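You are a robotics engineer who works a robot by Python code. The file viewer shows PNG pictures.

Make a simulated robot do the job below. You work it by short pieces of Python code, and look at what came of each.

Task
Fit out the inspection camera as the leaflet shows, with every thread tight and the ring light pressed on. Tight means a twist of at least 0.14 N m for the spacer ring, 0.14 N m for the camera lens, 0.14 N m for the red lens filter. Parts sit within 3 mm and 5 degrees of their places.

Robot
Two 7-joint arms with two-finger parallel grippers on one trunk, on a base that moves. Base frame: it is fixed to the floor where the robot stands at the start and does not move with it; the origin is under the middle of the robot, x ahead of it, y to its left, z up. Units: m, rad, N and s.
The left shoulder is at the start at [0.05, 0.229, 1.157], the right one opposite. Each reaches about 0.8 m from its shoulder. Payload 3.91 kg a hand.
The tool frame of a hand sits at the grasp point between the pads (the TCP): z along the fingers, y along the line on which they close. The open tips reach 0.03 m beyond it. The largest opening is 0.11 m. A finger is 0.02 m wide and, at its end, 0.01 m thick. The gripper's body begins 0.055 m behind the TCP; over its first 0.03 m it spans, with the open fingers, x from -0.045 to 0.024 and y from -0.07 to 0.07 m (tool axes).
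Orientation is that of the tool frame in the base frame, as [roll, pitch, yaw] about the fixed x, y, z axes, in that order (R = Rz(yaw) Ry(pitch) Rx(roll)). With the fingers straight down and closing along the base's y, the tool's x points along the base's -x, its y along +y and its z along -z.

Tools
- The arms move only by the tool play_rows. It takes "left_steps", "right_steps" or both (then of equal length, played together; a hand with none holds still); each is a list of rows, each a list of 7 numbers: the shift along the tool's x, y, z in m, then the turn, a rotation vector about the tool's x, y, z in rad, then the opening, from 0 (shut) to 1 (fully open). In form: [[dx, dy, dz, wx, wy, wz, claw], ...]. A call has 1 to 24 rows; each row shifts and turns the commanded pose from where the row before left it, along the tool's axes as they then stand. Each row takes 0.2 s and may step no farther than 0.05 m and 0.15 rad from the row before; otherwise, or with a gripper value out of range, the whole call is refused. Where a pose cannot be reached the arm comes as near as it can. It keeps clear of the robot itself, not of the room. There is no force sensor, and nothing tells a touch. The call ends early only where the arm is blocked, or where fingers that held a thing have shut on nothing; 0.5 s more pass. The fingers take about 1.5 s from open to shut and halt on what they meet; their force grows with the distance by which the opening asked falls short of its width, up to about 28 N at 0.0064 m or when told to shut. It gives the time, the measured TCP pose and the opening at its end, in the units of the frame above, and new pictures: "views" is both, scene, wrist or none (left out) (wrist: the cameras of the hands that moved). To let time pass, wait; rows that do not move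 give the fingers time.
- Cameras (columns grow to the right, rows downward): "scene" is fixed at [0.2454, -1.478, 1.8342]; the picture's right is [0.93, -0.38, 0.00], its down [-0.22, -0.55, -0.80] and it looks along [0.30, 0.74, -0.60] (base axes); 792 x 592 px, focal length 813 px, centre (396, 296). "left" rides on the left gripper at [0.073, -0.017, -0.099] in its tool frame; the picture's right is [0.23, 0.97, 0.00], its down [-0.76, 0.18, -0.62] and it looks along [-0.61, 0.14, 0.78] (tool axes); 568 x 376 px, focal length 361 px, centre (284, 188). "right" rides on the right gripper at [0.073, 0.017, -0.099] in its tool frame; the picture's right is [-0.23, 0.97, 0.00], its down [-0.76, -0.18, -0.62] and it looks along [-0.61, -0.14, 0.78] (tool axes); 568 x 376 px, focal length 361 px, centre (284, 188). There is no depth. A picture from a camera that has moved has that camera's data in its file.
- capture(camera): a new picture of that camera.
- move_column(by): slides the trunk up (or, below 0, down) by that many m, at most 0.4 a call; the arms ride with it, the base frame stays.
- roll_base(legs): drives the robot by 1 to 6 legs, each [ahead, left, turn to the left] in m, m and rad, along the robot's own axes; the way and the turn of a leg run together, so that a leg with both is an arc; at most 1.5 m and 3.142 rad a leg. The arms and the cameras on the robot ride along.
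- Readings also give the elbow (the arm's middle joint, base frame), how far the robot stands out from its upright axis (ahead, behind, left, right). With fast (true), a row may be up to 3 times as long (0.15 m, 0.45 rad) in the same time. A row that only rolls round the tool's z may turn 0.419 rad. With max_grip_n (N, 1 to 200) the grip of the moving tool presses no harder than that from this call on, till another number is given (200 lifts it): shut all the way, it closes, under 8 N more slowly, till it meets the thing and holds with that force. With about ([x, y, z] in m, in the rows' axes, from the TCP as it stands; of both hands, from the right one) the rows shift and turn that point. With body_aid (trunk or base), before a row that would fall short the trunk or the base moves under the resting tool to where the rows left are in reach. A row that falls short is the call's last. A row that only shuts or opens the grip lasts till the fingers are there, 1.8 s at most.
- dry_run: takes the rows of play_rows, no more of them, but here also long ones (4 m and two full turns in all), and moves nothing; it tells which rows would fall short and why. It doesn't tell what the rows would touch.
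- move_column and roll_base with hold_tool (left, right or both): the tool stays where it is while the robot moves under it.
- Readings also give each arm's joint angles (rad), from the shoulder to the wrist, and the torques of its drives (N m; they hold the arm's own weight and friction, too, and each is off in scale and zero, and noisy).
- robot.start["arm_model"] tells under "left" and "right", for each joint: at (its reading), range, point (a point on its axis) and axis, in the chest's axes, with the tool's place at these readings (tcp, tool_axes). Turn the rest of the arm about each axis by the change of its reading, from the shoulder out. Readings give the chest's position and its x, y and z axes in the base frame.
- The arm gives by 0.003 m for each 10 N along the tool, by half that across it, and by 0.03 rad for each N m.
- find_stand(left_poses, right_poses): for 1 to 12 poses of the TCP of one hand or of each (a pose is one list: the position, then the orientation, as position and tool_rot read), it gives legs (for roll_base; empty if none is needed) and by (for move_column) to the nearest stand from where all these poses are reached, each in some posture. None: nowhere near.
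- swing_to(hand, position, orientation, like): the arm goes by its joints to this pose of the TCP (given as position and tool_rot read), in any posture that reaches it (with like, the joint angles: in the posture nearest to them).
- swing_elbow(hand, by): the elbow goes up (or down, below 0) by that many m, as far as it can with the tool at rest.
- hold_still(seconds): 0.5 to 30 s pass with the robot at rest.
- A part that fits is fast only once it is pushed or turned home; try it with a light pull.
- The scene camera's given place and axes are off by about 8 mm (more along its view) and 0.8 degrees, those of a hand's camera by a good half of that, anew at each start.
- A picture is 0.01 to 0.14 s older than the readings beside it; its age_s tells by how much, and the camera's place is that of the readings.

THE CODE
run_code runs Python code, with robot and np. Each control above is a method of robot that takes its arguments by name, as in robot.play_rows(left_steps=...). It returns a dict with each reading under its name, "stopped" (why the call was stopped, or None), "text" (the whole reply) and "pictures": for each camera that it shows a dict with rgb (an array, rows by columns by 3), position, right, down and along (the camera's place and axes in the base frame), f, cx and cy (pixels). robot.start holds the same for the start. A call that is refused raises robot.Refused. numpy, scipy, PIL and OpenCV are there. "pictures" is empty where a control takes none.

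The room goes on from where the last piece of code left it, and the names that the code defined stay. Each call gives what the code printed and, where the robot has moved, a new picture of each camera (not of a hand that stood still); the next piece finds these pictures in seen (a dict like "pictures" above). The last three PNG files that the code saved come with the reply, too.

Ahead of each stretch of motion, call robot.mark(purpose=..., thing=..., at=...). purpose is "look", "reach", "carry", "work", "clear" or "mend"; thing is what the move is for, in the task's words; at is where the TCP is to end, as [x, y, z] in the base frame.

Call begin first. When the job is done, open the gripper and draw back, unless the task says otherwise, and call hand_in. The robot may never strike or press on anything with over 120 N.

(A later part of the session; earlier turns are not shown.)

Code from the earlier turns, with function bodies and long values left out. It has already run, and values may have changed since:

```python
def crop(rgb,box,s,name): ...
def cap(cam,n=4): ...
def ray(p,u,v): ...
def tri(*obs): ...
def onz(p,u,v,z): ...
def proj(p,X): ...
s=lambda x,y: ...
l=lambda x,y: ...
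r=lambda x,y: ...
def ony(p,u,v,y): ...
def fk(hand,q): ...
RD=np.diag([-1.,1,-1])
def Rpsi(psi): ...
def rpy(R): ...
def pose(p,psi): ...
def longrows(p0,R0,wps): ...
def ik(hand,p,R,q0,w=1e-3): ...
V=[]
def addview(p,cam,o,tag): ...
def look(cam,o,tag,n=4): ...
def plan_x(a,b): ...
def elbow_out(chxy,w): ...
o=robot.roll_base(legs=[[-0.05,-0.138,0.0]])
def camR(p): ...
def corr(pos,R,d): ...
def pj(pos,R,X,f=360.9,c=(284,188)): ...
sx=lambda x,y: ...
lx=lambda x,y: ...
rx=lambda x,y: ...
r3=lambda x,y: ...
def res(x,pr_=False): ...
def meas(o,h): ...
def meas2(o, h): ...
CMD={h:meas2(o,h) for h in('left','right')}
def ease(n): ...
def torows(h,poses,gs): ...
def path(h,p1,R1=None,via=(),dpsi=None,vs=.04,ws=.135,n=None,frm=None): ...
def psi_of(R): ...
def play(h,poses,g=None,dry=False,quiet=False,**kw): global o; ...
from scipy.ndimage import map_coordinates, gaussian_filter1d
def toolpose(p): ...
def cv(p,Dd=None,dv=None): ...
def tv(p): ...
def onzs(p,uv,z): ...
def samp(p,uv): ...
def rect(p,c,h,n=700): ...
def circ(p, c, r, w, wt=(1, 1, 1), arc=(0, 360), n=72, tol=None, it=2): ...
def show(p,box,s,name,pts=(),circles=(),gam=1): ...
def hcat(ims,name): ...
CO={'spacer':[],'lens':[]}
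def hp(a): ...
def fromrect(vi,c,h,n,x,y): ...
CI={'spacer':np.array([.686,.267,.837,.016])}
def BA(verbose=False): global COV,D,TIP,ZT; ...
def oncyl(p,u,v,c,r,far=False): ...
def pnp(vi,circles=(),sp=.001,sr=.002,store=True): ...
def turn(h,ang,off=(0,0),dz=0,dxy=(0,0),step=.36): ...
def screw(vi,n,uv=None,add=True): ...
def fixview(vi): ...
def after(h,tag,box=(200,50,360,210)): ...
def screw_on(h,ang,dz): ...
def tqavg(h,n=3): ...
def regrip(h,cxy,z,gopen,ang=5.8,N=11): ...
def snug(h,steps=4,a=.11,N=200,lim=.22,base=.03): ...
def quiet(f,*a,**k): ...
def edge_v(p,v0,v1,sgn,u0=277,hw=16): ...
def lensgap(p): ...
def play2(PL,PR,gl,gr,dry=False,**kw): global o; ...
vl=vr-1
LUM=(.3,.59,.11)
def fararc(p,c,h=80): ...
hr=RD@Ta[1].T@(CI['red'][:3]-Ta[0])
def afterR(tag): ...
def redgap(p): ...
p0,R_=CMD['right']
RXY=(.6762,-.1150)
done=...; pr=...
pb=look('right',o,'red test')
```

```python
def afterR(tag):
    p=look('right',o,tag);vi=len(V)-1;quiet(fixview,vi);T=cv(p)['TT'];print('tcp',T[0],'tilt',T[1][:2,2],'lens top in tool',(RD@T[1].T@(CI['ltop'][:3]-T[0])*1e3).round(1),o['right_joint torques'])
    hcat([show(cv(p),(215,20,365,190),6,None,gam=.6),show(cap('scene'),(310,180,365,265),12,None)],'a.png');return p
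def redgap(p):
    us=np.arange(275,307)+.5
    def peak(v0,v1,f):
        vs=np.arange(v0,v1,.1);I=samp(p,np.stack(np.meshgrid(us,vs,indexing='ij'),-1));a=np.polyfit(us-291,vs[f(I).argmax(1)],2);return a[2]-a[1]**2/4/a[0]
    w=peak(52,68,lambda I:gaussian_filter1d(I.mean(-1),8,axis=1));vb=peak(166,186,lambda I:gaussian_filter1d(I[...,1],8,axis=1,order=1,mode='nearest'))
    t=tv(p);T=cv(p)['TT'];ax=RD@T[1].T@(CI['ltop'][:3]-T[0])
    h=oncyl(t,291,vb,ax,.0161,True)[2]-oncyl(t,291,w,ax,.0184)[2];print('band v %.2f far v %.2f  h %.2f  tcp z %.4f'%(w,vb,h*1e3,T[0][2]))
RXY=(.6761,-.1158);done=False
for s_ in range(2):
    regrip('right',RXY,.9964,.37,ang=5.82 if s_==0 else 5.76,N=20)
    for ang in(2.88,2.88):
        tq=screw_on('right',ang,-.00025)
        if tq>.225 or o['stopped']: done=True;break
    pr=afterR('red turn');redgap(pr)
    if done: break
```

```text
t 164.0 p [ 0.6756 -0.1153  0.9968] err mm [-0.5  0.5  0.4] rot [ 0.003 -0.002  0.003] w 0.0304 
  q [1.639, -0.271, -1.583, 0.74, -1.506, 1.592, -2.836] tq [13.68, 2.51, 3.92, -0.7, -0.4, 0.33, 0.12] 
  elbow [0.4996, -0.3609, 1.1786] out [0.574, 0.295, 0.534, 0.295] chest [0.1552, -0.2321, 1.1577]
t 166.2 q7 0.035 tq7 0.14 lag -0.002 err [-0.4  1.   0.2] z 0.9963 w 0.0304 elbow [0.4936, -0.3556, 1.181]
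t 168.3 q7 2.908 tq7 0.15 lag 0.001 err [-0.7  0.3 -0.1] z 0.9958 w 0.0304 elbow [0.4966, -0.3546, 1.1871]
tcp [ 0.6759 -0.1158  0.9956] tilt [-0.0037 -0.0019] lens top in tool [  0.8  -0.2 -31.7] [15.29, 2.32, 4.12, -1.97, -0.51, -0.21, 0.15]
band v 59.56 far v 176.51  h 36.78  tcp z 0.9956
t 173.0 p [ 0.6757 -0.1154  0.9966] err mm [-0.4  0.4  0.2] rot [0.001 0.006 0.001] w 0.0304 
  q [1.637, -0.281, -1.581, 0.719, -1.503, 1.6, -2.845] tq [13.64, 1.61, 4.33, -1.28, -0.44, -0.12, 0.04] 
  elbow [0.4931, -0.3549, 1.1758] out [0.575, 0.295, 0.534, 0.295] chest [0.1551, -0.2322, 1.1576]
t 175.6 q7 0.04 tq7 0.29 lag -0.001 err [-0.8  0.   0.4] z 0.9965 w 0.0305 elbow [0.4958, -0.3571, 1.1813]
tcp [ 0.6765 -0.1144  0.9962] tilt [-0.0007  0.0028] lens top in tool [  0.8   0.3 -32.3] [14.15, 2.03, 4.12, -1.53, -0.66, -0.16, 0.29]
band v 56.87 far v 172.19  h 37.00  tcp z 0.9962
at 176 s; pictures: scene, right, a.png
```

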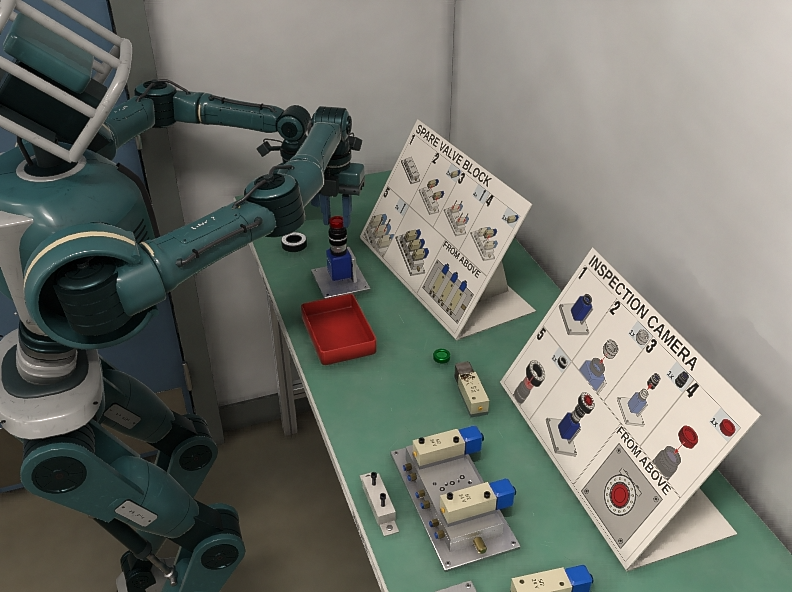

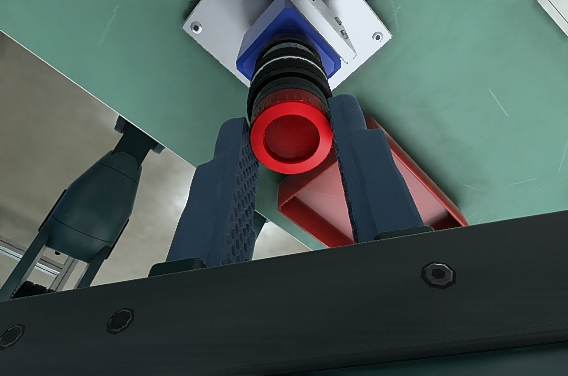

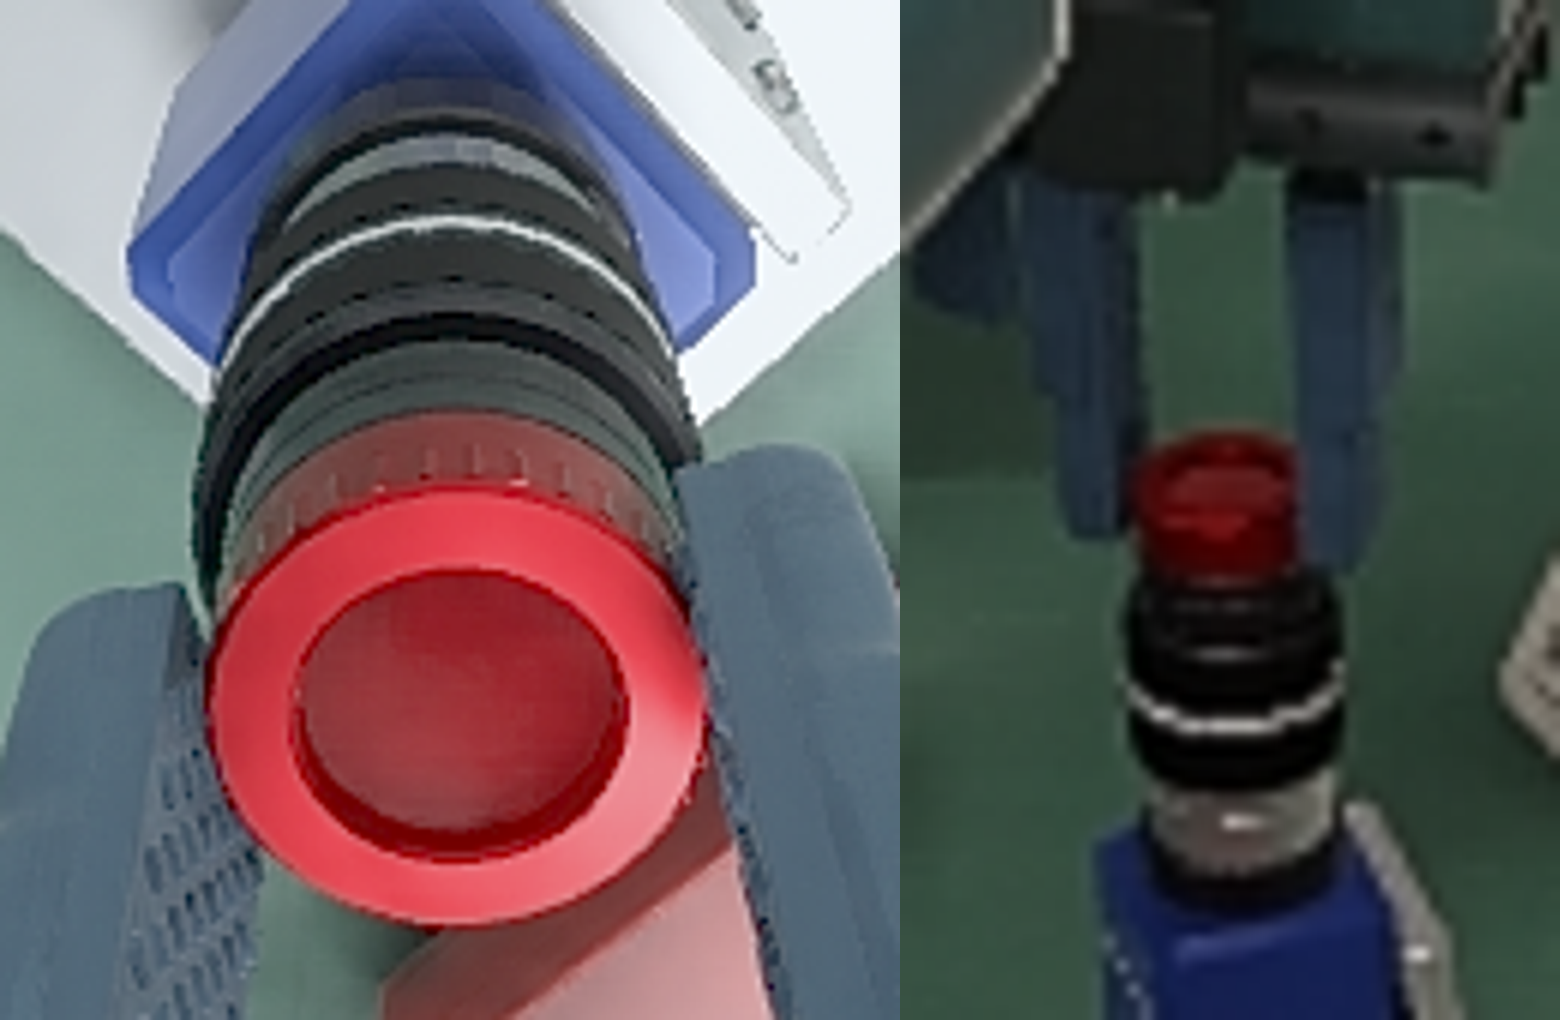

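```python
snug('right',steps=5,a=.11,base=.125,lim=.22)
pb=look('right',o,'red snug');hcat([show(pr,(235,45,345,190),7,None,gam=.6),show(pb,(235,45,345,190),7,None,gam=.6)],'b.png')
```

```text
q7 0.141 twist 0.34 lag 0.003 w 0.0309 [13.81, 2.07, 4.33, -0.92, -0.18, 0.05, 0.46]
at 177 s; pictures: scene, right, b.png
```

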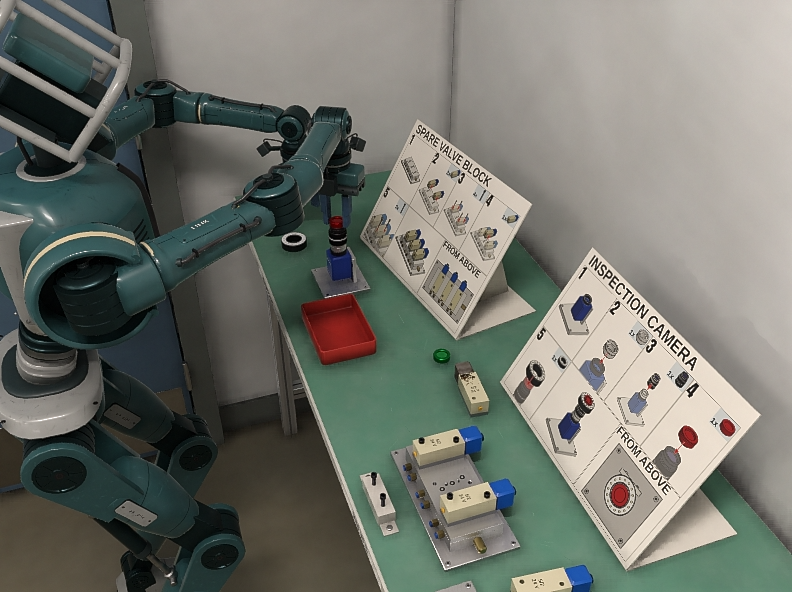

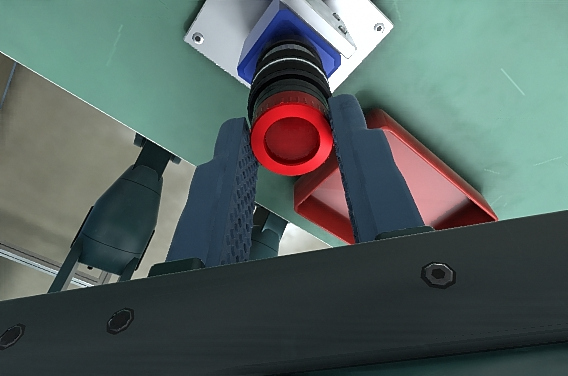

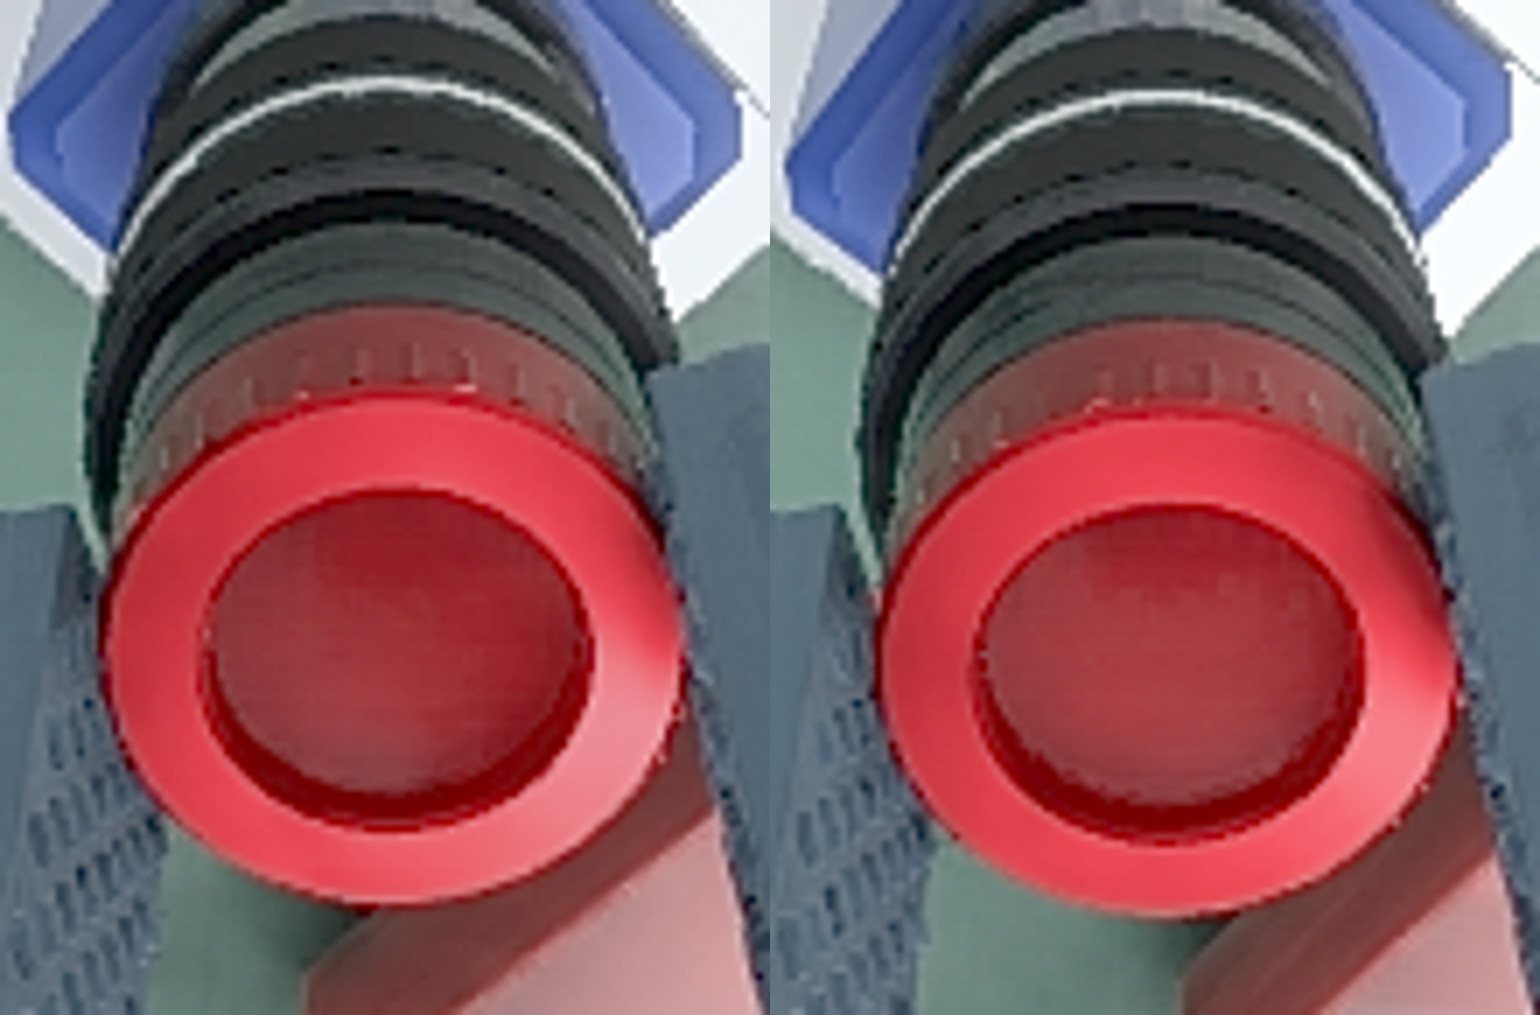

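```python
quiet(fixview,len(V)-1)
pw=V[vl];T=cv(pw)['TT'];print(T[0],CMD['left'][0],T[1][:,2])
U,c,r_=circ(cv(pw),CI['ring'][:3],.029,.001,wt=LUM,arc=(-75,0))
e=T[0]-CMD['left'][0];e[2]=.0005
tgt=np.r_[CI['ring'][:2],.8525]-e
n=12
PL=path('left',tgt,via=[np.r_[tgt[:2],.915],np.r_[tgt[:2],.91],np.r_[tgt[:2],.89]],n=n)
PR=path('right',(.48,-.38,1.10),via=[(.676,-.116,1.06),(.67,-.125,1.10)],n=n)
print(np.array([p for p,_ in PL])[3:8],np.array([p for p,_ in PR])[:3])
gl=np.linspace(.72,.64,n);gr=np.linspace(.45,.8,n)
if 'short' not in play2(PL,PR,gl,gr,dry=True):
    robot.mark(purpose='clear',thing='red lens filter',at=[.48,-.38,1.10])
    play('right',[CMD['right']],g=.42,quiet=True)
    robot.mark(purpose='reach',thing='ring light',at=[0.6271,0.0621,0.8525])
    play2(PL,PR,gl,gr)
    pl=look('left',o,'at ring');vring=len(V)-1;U,c,r_=circ(cv(pl),CI['ring'][:3],.0272,.003,wt=(-1,0,-1));CO['ring'].append((vring,U))
    T=cv(pl)['TT'];hg=RD@T[1].T@(c-T[0]);print(hg)
    show(cv(pl),(160,50,400,250),5,'a.png',[U],gam=.6)
```

```text
[0.6563 0.0854 0.9163] [0.655 0.085 0.915] [ 0.0006 -0.0022 -1.    ]
circle [0.6263 0.0632 0.8382] r 29.30 n 71 rms px 0.28
[[0.635  0.069  0.9125]
 [0.6291 0.0643 0.9068]
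 [0.6267 0.0624 0.8974]
 [0.6261 0.0619 0.8875]
 [0.6259 0.0617 0.8779]] [[ 0.6758 -0.1162  1.0122]
 [ 0.6729 -0.1202  1.0362]
 [ 0.6615 -0.1358  1.0606]]
every row is in reach
left [0.627  0.0605 0.8535] [ 1.1 -1.2  1.5] [-0.001  0.     0.001] [1.304, 0.963, -1.566, 1.662, 1.398, -1.372, -0.351] [10.01, 2.91, 5.45, 1.13, 0.01, -0.08, 0.11] [0.3938, 0.2388, 1.1035]
right [ 0.479  -0.3793  1.1005] [-1.   0.7  0.5] [-0.003 -0.001 -0.006] [1.878, 0.792, -1.407, 2.189, -1.171, 1.749, 0.602] [8.53, -0.87, 5.32, -2.14, 0.1, 0.1, 0.11] [0.4226, -0.6663, 1.2294]
None [0.532, 0.295, 0.535, 0.498]
circle [0.6269 0.0608 0.8382] r 27.16 n 72 rms px 0.18
[-0.0004 -0.0003 -0.0156]
at 180 s; pictures: scene, right, left, a.png
```

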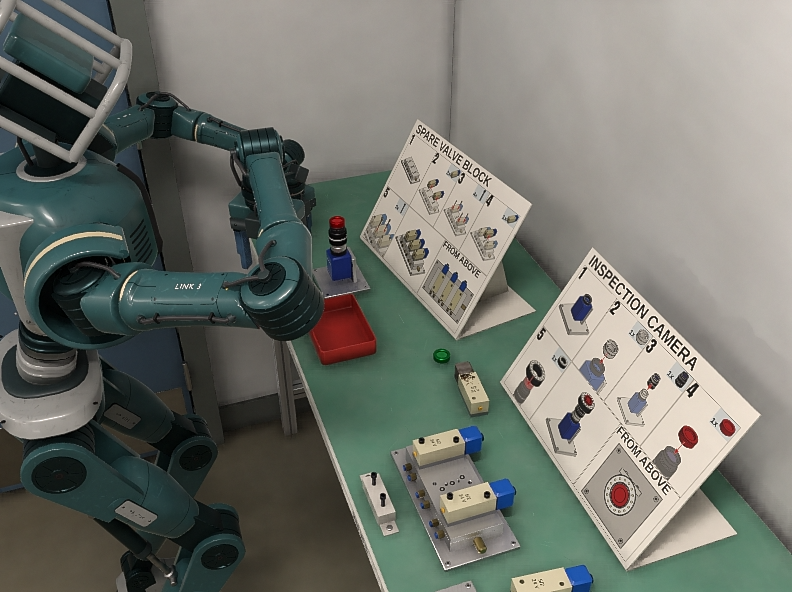

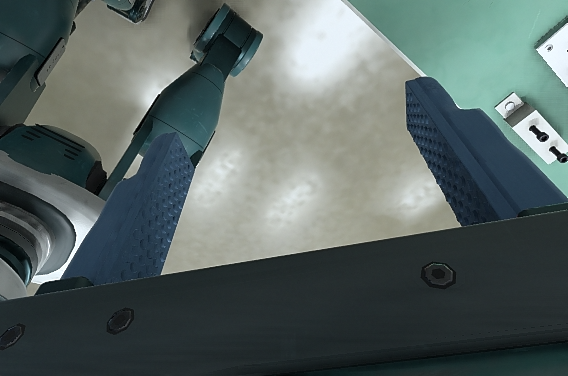

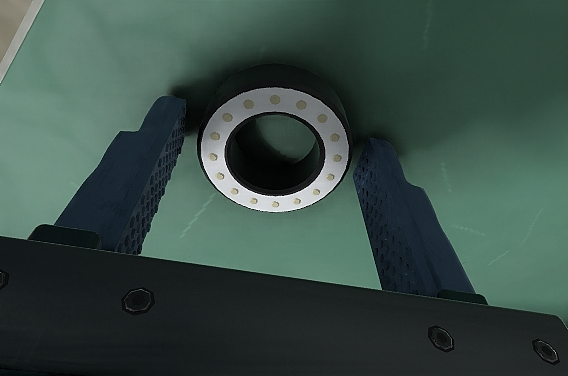

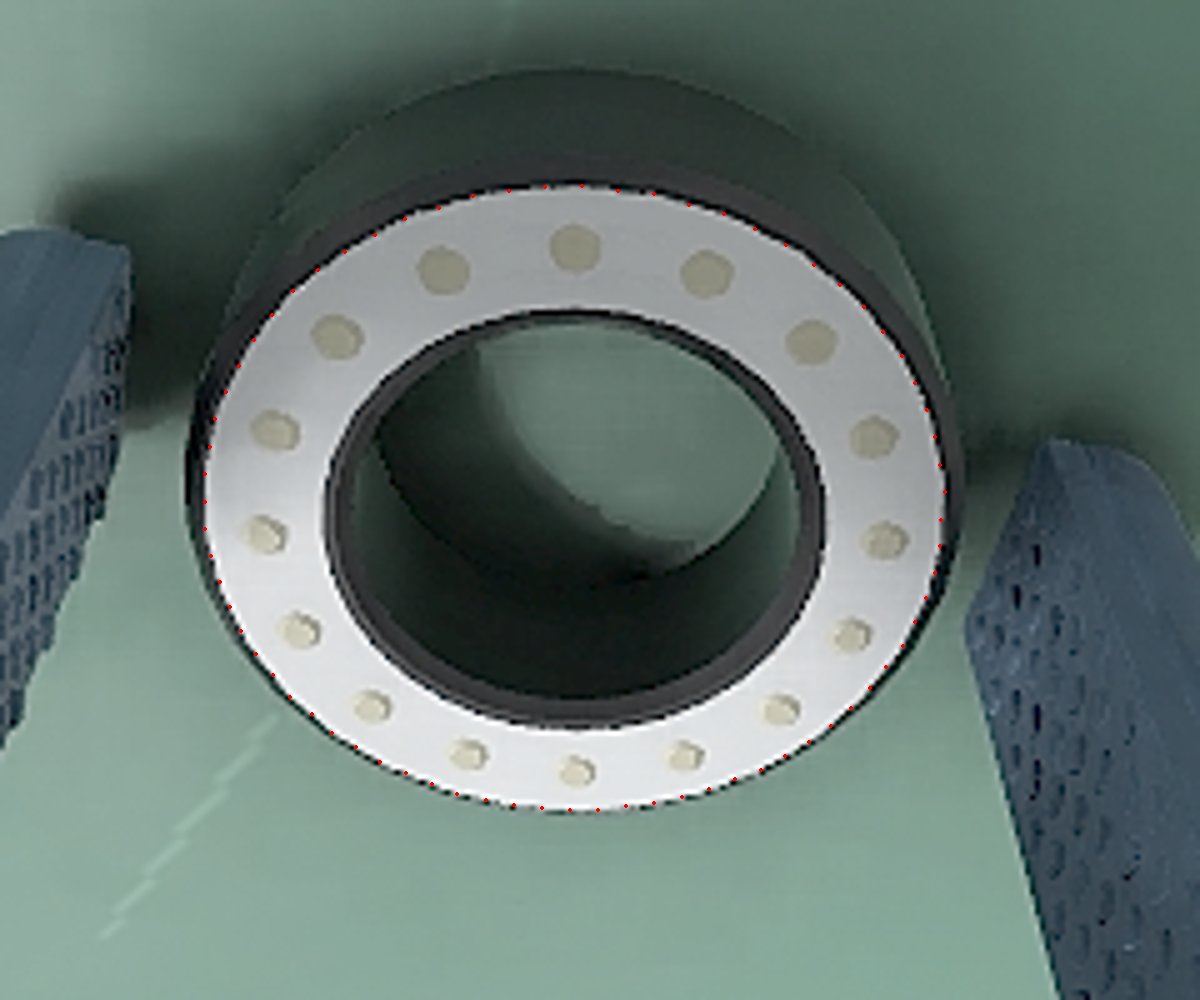

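```python
play('left',[CMD['left']],g=0,max_grip_n=200)
pg=look('left',o,'grip ring');U,c,r_=circ(tv(pg),hg,.0272,.002,wt=(-1,0,-1))
if .053<o['left_grip_width']<.06:
    robot.mark(purpose='carry',thing='ring light',at=[0.676,-0.115,1.006])
    Rf=CMD['left'][1]@RD
    tgt=np.r_[np.array([.6758,-.1148])-(Rf@[c[0],c[1],0])[:2],1.016]-np.array([.0008,0,.0008])
    ps_=path('left',tgt,via=[(.628,.06,.97),(.645,.02,1.07),(.675,-.112,1.08)])
    if 'every row' in play('left',ps_,dry=True):
        play('left',ps_);pl=look('left',o,'ring near');fixview(len(V)-1)
        U,c,r_=circ(tv(pl),hg,.0272,.002,wt=(-1,0,-1));T=cv(pl)['TT'];FT0=np.array([.6758,-.1148,.973]);print('filter top in tool',RD@T[1].T@(FT0-T[0]))
        hcat([show(cv(pl),(180,10,380,230),5,None,circles=[(FT0,.016)],gam=.6),show(cap('scene'),(308,175,368,265),12,None)],'a.png')
```

```text
t 181.4 p [0.627  0.0604 0.8536] err mm [ 1.1 -1.3  1.6] rot [-0.001  0.     0.001] w 0.0567 
  q [1.304, 0.963, -1.566, 1.662, 1.398, -1.372, -0.351] tq [9.47, 2.67, 5.8, 1.25, 0.04, -0.08, 0.02] 
  elbow [0.3938, 0.2388, 1.1035] out [0.532, 0.295, 0.535, 0.498] chest [0.1553, -0.2323, 1.1573]
circle [-0.0003  0.     -0.0156] r 27.12 n 72 rms px 0.19
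12 every row is in reach
t 184.3 p [ 0.6741 -0.1138  1.016 ] err mm [-1.1  1.3  0.8] rot [-0.     0.     0.002] w 0.0567 
  q [1.595, 0.478, -1.452, 1.447, 1.576, -1.702, -0.094] tq [12.1, -0.04, 5.99, 0.71, 0.0, 0.08, -0.03] 
  elbow [0.4925, 0.1196, 1.1646] out [0.579, 0.295, 0.419, 0.498] chest [0.1553, -0.2323, 1.1577]
fl 55 [363.    28.57] [-1.2  0.2] score 96
nr 55 [193.82  39.03] [-1.4  0.5] score 189
dv [ 0.3  0.7  0.4 -0.8  0.3  0.7] true tcp [ 0.6748 -0.1133  1.0159] tilt [0.0008 0.0004] mount in tool [   1.7   -0.  -108.4]
circle [-0.0003  0.     -0.0156] r 27.11 n 72 rms px 0.20
filter top in tool [ 0.0018  0.0001 -0.0429]
at 184 s; pictures: scene, left, a.png
```

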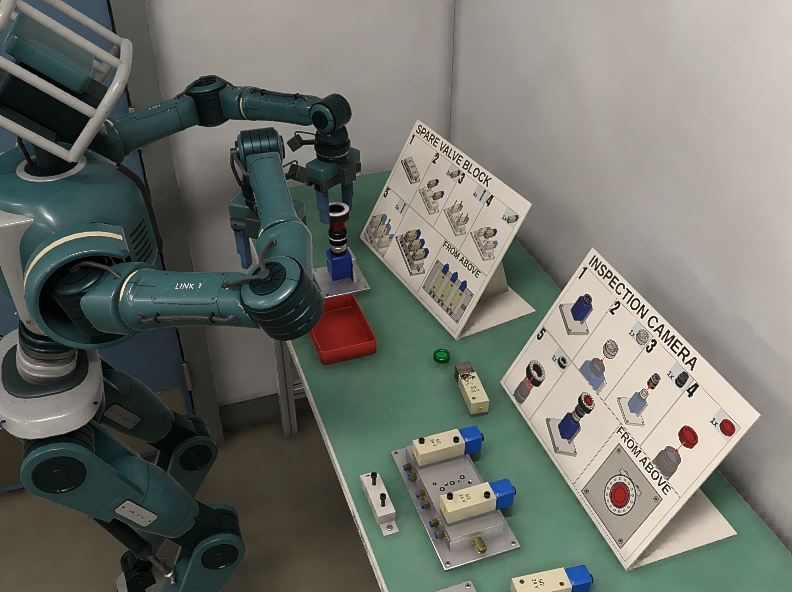

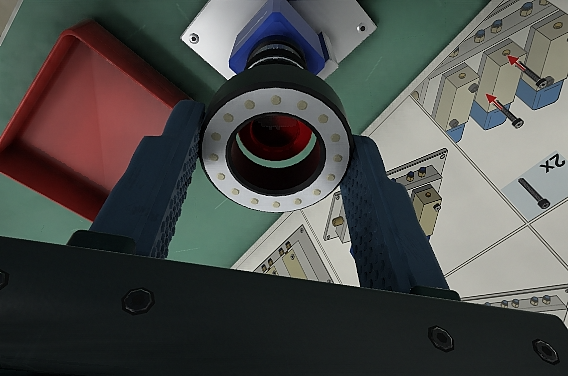

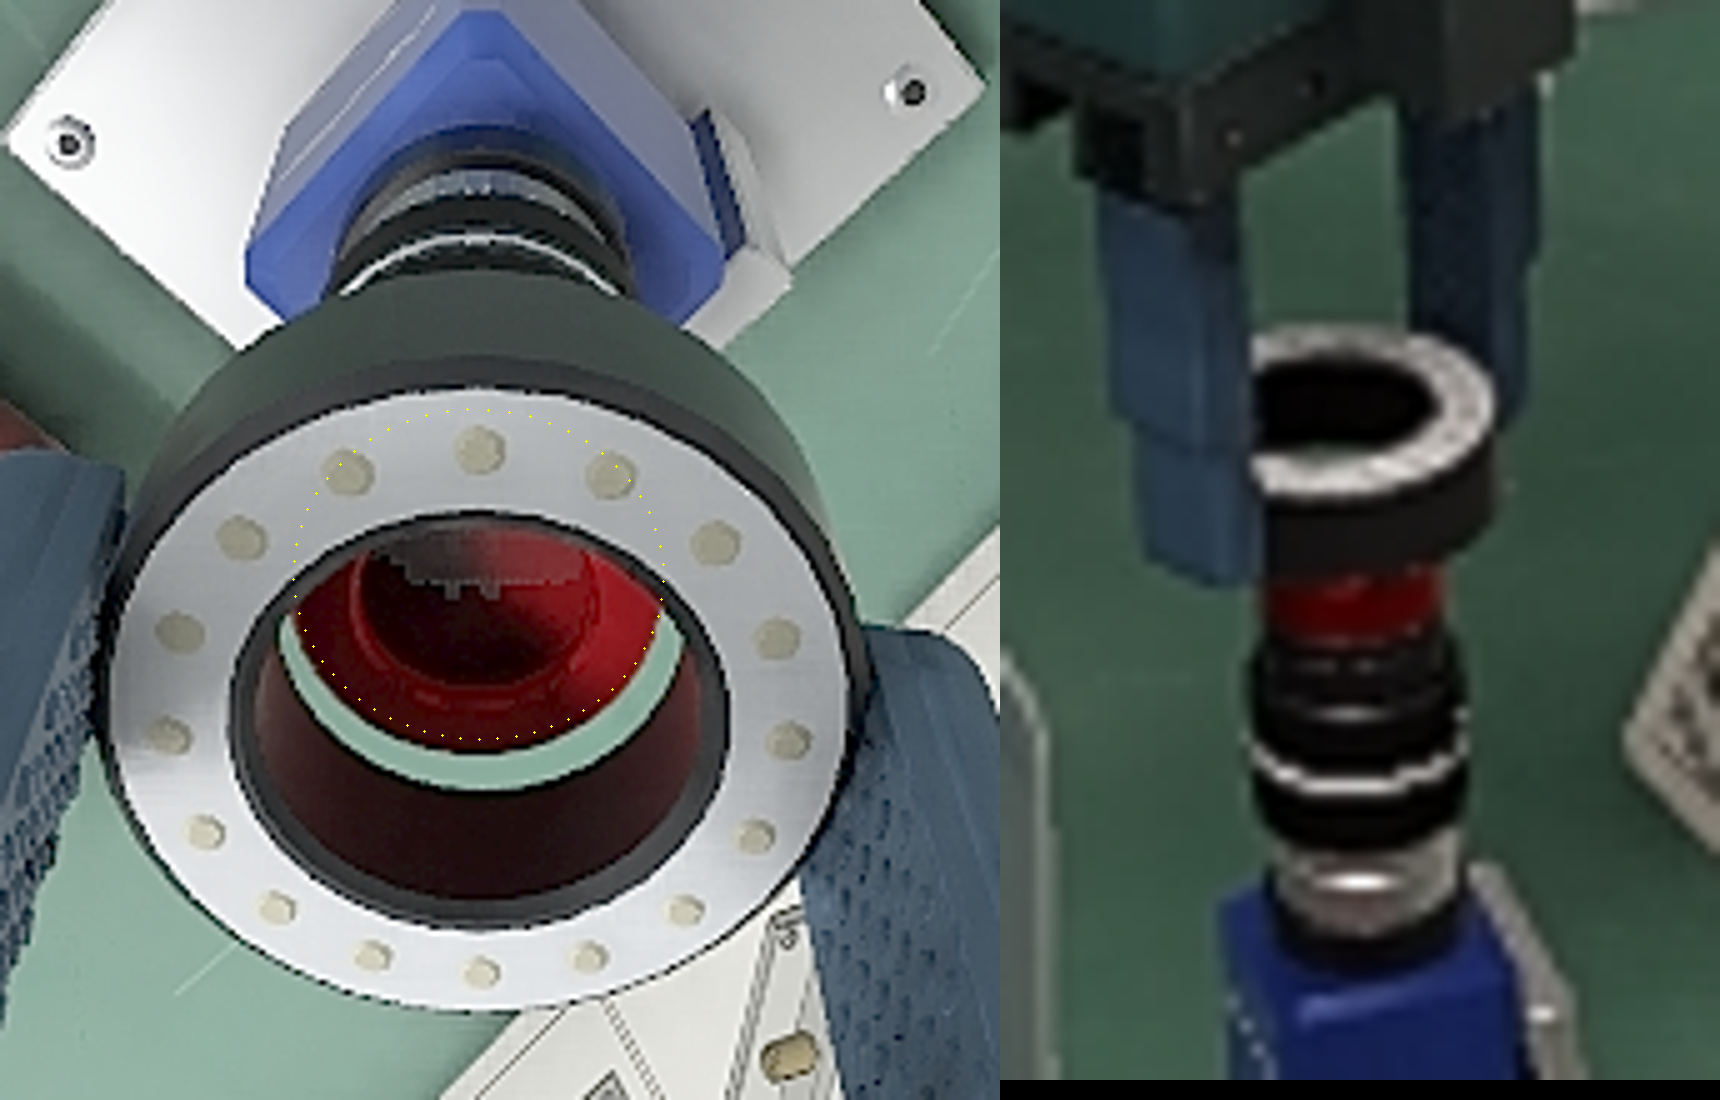

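```python
def ringfit(p,zb=-.0335):
    t=tv(p);T=cv(p)['TT'];f=RD@T[1].T@(FT0-T[0]);print('filter top in tool',f)
    U,c,r_=circ(t,f,.016,.001,wt=LUM,arc=(-55,80));print(' far edge',c[0]+r_)
    U2,c2,r2=circ(t,(-.0003,0,zb),.0165,.001,wt=(-.3,-.59,-.11),arc=(-55,80));print(' far edge',c2[0]+r2);return U,U2
FT0[2]=.9743
circ(tv(pl),(-.0003,0,-.0165),.0165,.0007,wt=(0,1,1),arc=(-70,95))
ringfit(pl)
p0,R_=CMD['left'];d=Rf@np.array([.0021,.0001,0])
play('left',[(p0+d*.6+[0,0,-.002],R_),(p0+d+[0,0,-.004],R_),(p0+d+[0,0,-.005],R_)])
pl=look('left',o,'ring near2');fixview(len(V)-1);UU=ringfit(pl)
hcat([show(cv(pl),(180,10,380,230),5,None,UU,gam=.6),show(cap('scene'),(308,175,368,265),12,None)],'a.png')
```

```text
circle [-0.0007 -0.0001 -0.0165] r 16.52 n 65 rms px 0.18
filter top in tool [ 0.0018  0.0001 -0.0416]
circle [ 0.0028  0.     -0.0416] r 15.95 n 72 rms px 0.15
 far edge 0.018720876396106496
circle [ 0.0002  0.0001 -0.0335] r 16.72 n 72 rms px 0.16
 far edge 0.016874193142919568
t 185.2 p [ 0.677  -0.1159  1.0107] err mm [0.7 1.  0.5] rot [-0.001  0.     0.   ] w 0.0567 
  q [1.587, 0.468, -1.456, 1.435, 1.569, -1.693, -0.099] tq [11.78, -0.7, 5.61, -0.07, -0.05, -0.05, 0.05] 
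  elbow [0.4919, 0.1209, 1.165] out [0.582, 0.295, 0.417, 0.498] chest [0.1553, -0.2323, 1.1577]
fl 56 [364.32  25.91] [-0.4  1. ] score 97
nr 56 [191.66  36.4 ] [0.1 0.7] score 185
dv [ 0.6 -0.  -0.3  0.1  0.4 -0.5] true tcp [ 0.6773 -0.1153  1.0111] tilt [-0.0002 -0.0005] mount in tool [  -1.2   -1.1 -103.7]
filter top in tool [-0.0011 -0.001  -0.0368]
circle [-0.0004 -0.0009 -0.0368] r 16.12 n 72 rms px 0.14
 far edge 0.01572969038580525
circle [ 0.0002  0.0001 -0.0335] r 16.72 n 72 rms px 0.16
 far edge 0.01687363925657785
at 185 s; pictures: scene, left, a.png
```

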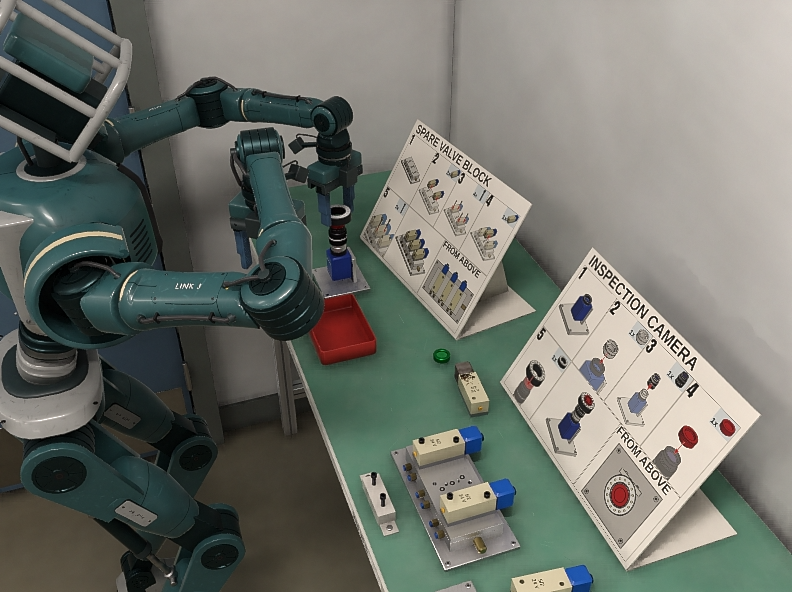

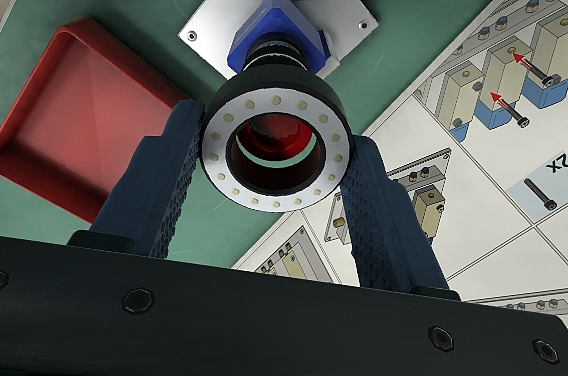

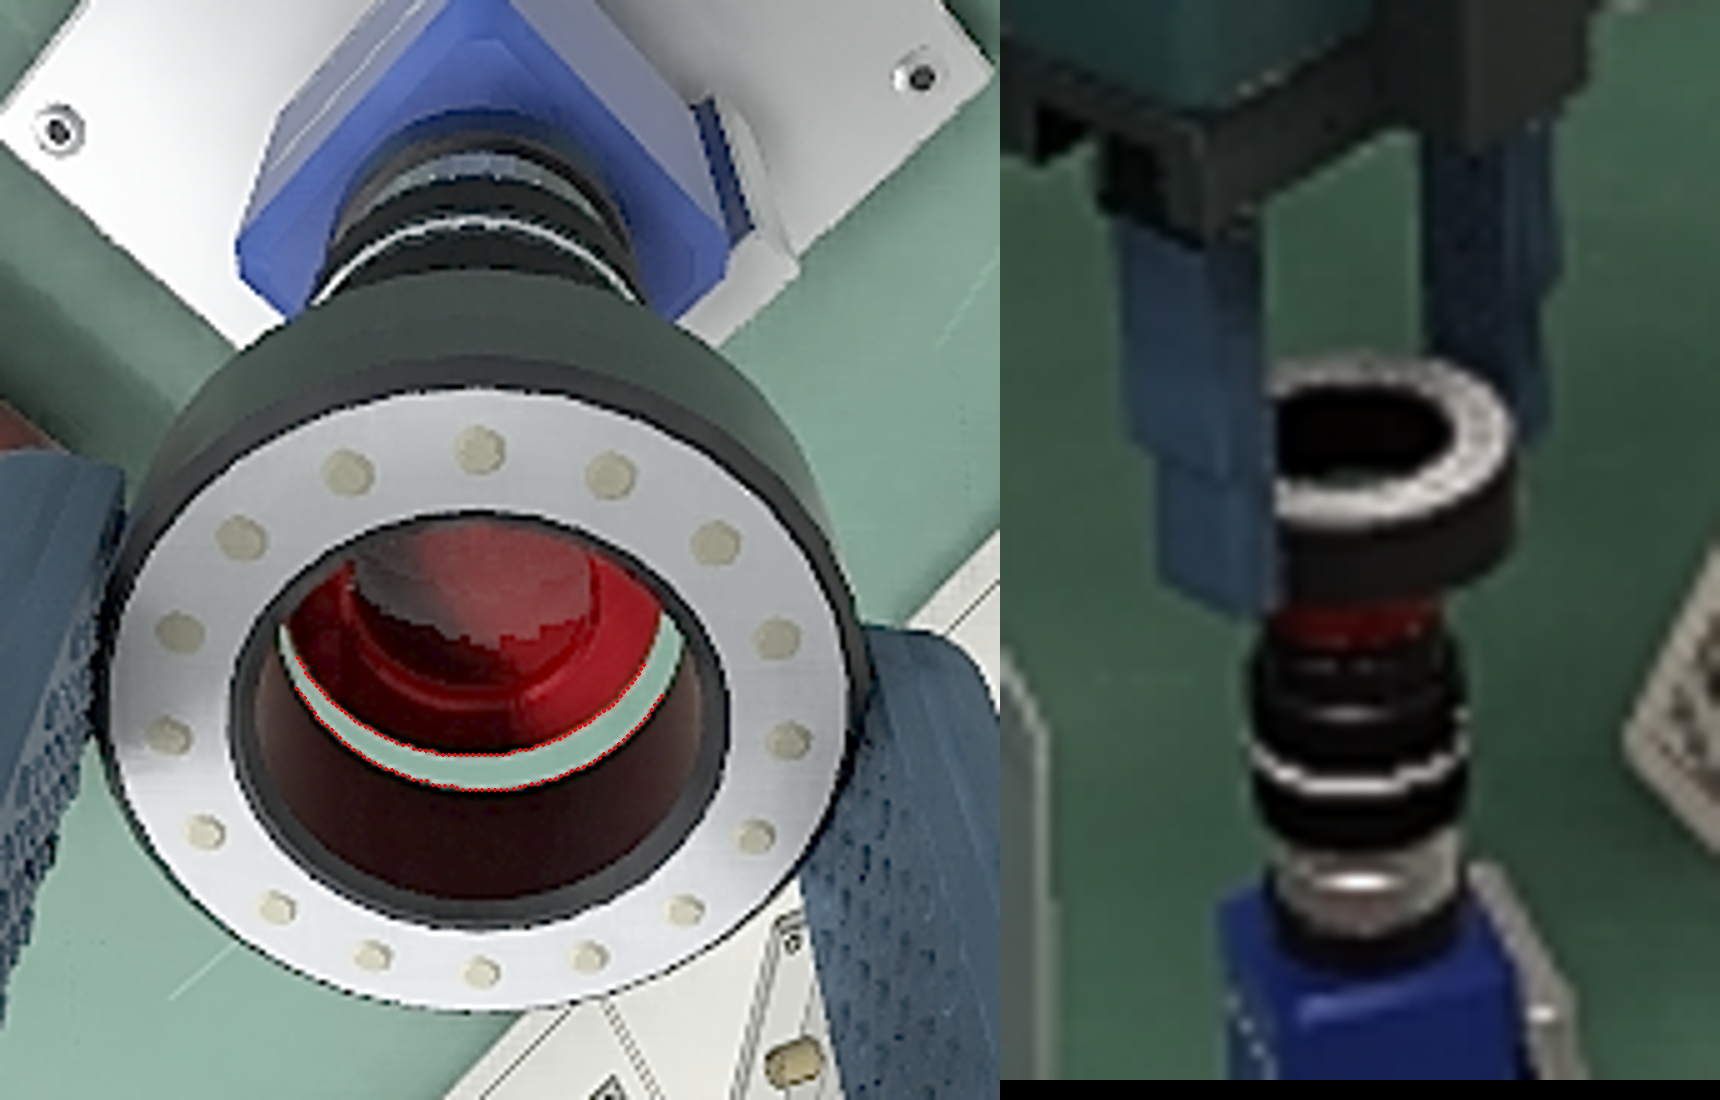

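```python
def afterG(tag):
    p=look('left',o,tag);quiet(fixview,len(V)-1);T=cv(p)['TT'];print('tcp',T[0],'tilt',T[1][:2,2],'filter top in tool',RD@T[1].T@(FT0-T[0]))
    U,c,r_=circ(tv(p),hg,.0272,.003,wt=(-1,0,-1))
    hcat([show(cv(p),(180,10,380,230),5,None,gam=.6),show(cap('scene'),(308,185,368,275),12,None)],'a.png');return p
p0,R_=CMD['left'];d=Rf@np.array([-.0004,-.0007,0])
robot.mark(purpose='work',thing='ring light',at=[0.676,-0.115,0.985])
play('left',[(p0+d+[0,0,-z],R_) for z in(.0005,.002,.0035,.005,.007)]);pl=afterG('ring in')
```

```text
t 186.5 p [ 0.6757 -0.1179  1.0041] err mm [ 0.2 -1.   0.9] rot [-0.001  0.     0.   ] w 0.0567 
  q [1.574, 0.469, -1.459, 1.442, 1.56, -1.682, -0.094] tq [11.88, 0.45, 5.89, 0.11, 0.02, -0.05, 0.06] 
  elbow [0.4912, 0.1194, 1.1582] out [0.581, 0.295, 0.417, 0.498] chest [0.1554, -0.2324, 1.1577]
tcp [ 0.6763 -0.1163  1.004 ] tilt [ 0.0004 -0.0004] filter top in tool [-0.0015  0.0003 -0.0297]
circle [-0.0003  0.     -0.0156] r 27.11 n 72 rms px 0.21
at 187 s; pictures: scene, left, a.png
```

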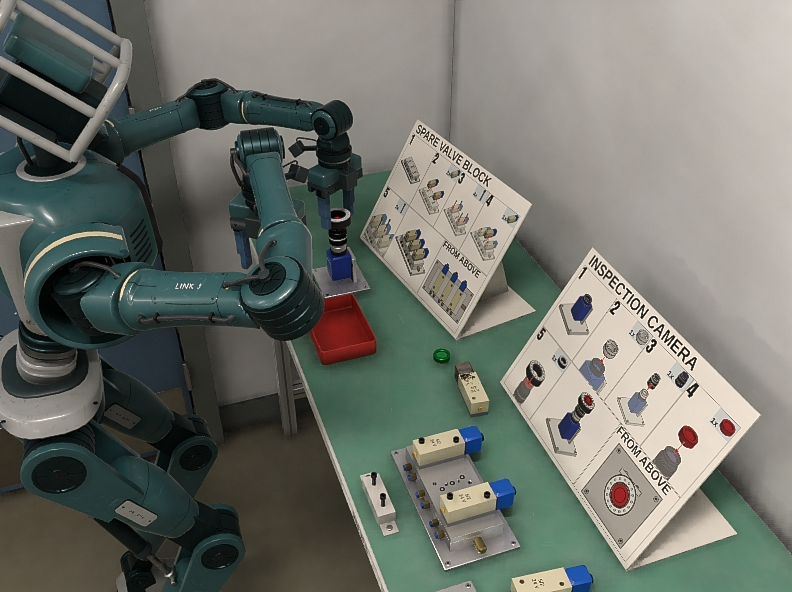

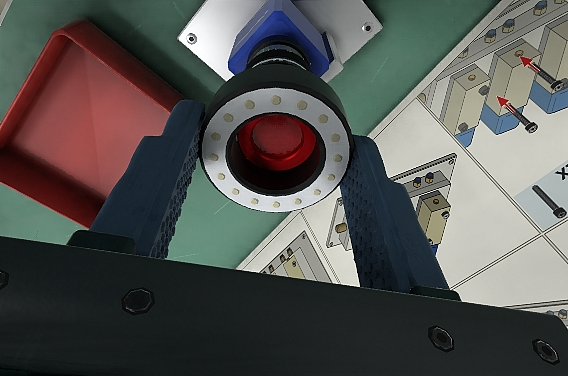

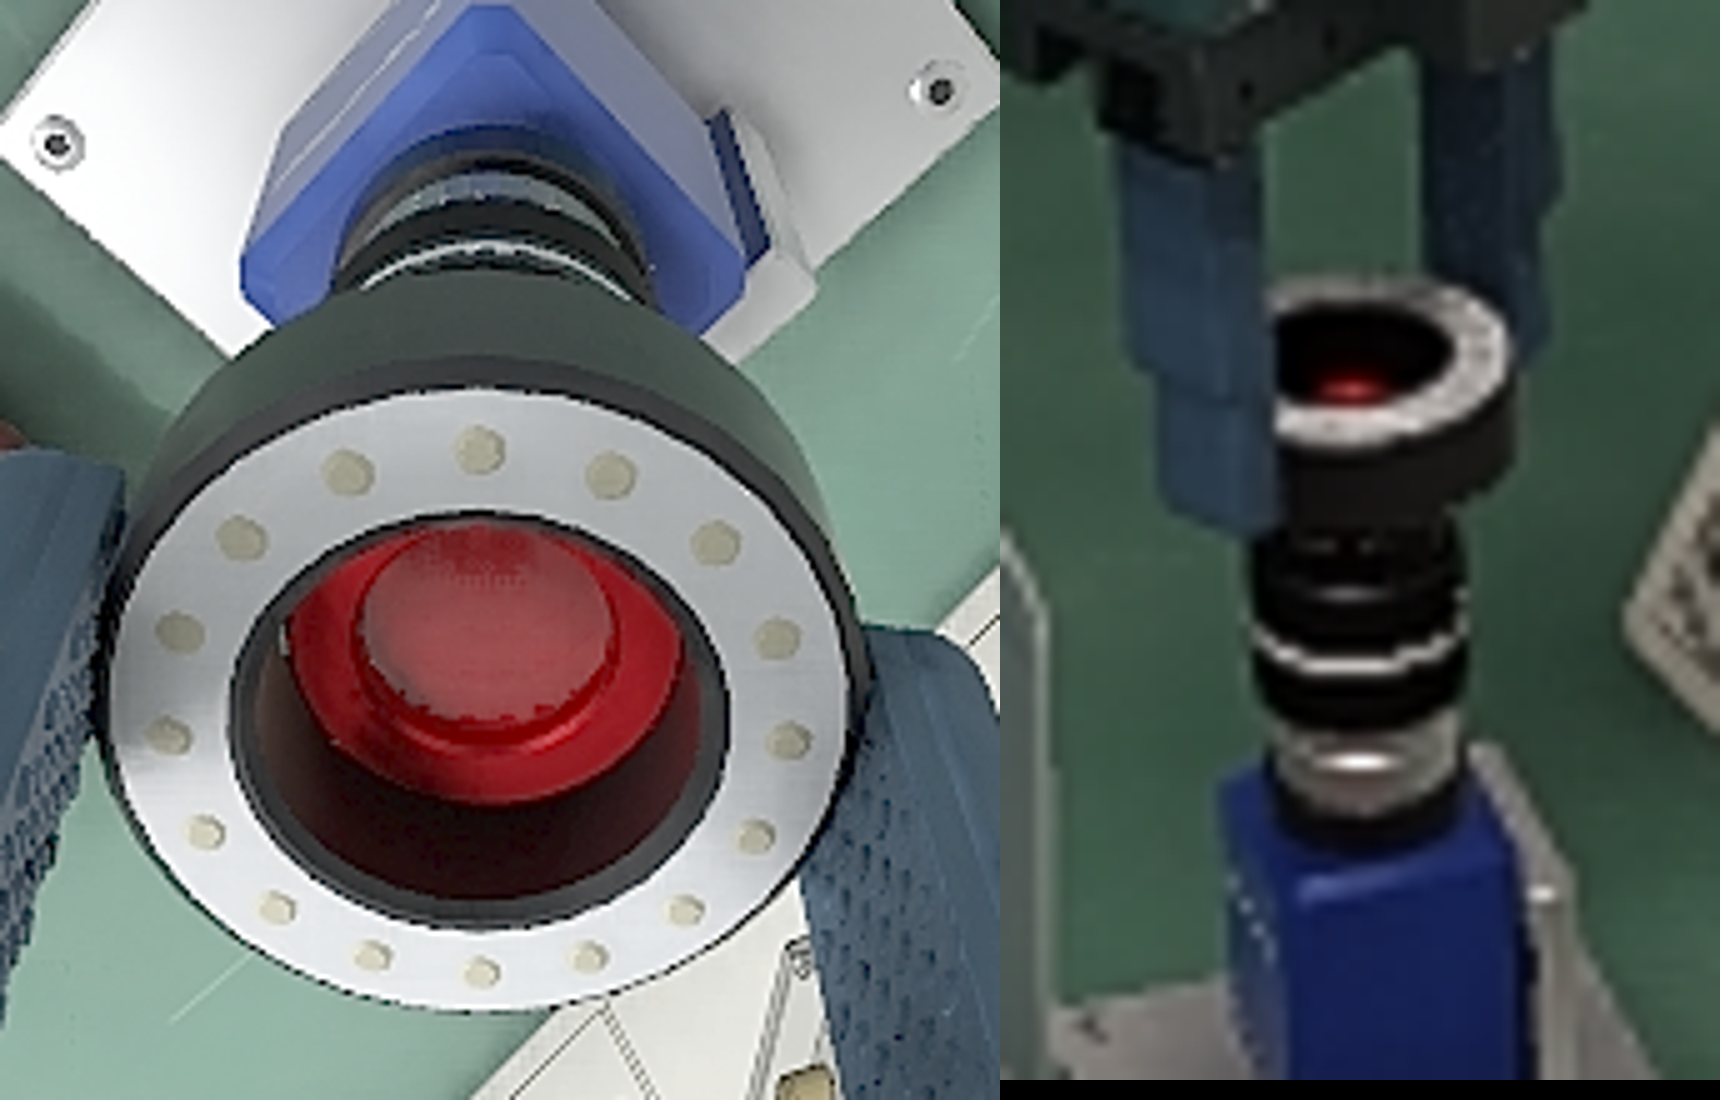

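```python
p0,R_=CMD['left'];d=Rf@np.array([-.0007,.0002,0])
play('left',[(p0+d+[0,0,-z],R_) for z in(.002,.0045,.007,.0095,.012,.0145,.017,.019)]);pl=afterG('ring down')
```

```text
t 188.4 p [ 0.6758 -0.1162  0.9877] err mm [ 0.5 -0.   3.5] rot [-0.001 -0.001 -0.   ] w 0.0567 
  q [1.545, 0.475, -1.468, 1.449, 1.536, -1.656, -0.096] tq [10.48, 0.73, 4.74, -0.32, -0.22, -0.01, -0.03] 
  elbow [0.4903, 0.1194, 1.1519] out [0.581, 0.295, 0.418, 0.498] chest [0.155, -0.2324, 1.1578]
tcp [ 0.6761 -0.1151  0.9875] tilt [ 0.0017 -0.0011] filter top in tool [-0.0004 -0.0001 -0.0132]
circle [-0.0003  0.     -0.0156] r 27.11 n 72 rms px 0.18
at 188 s; pictures: scene, left, a.png
```

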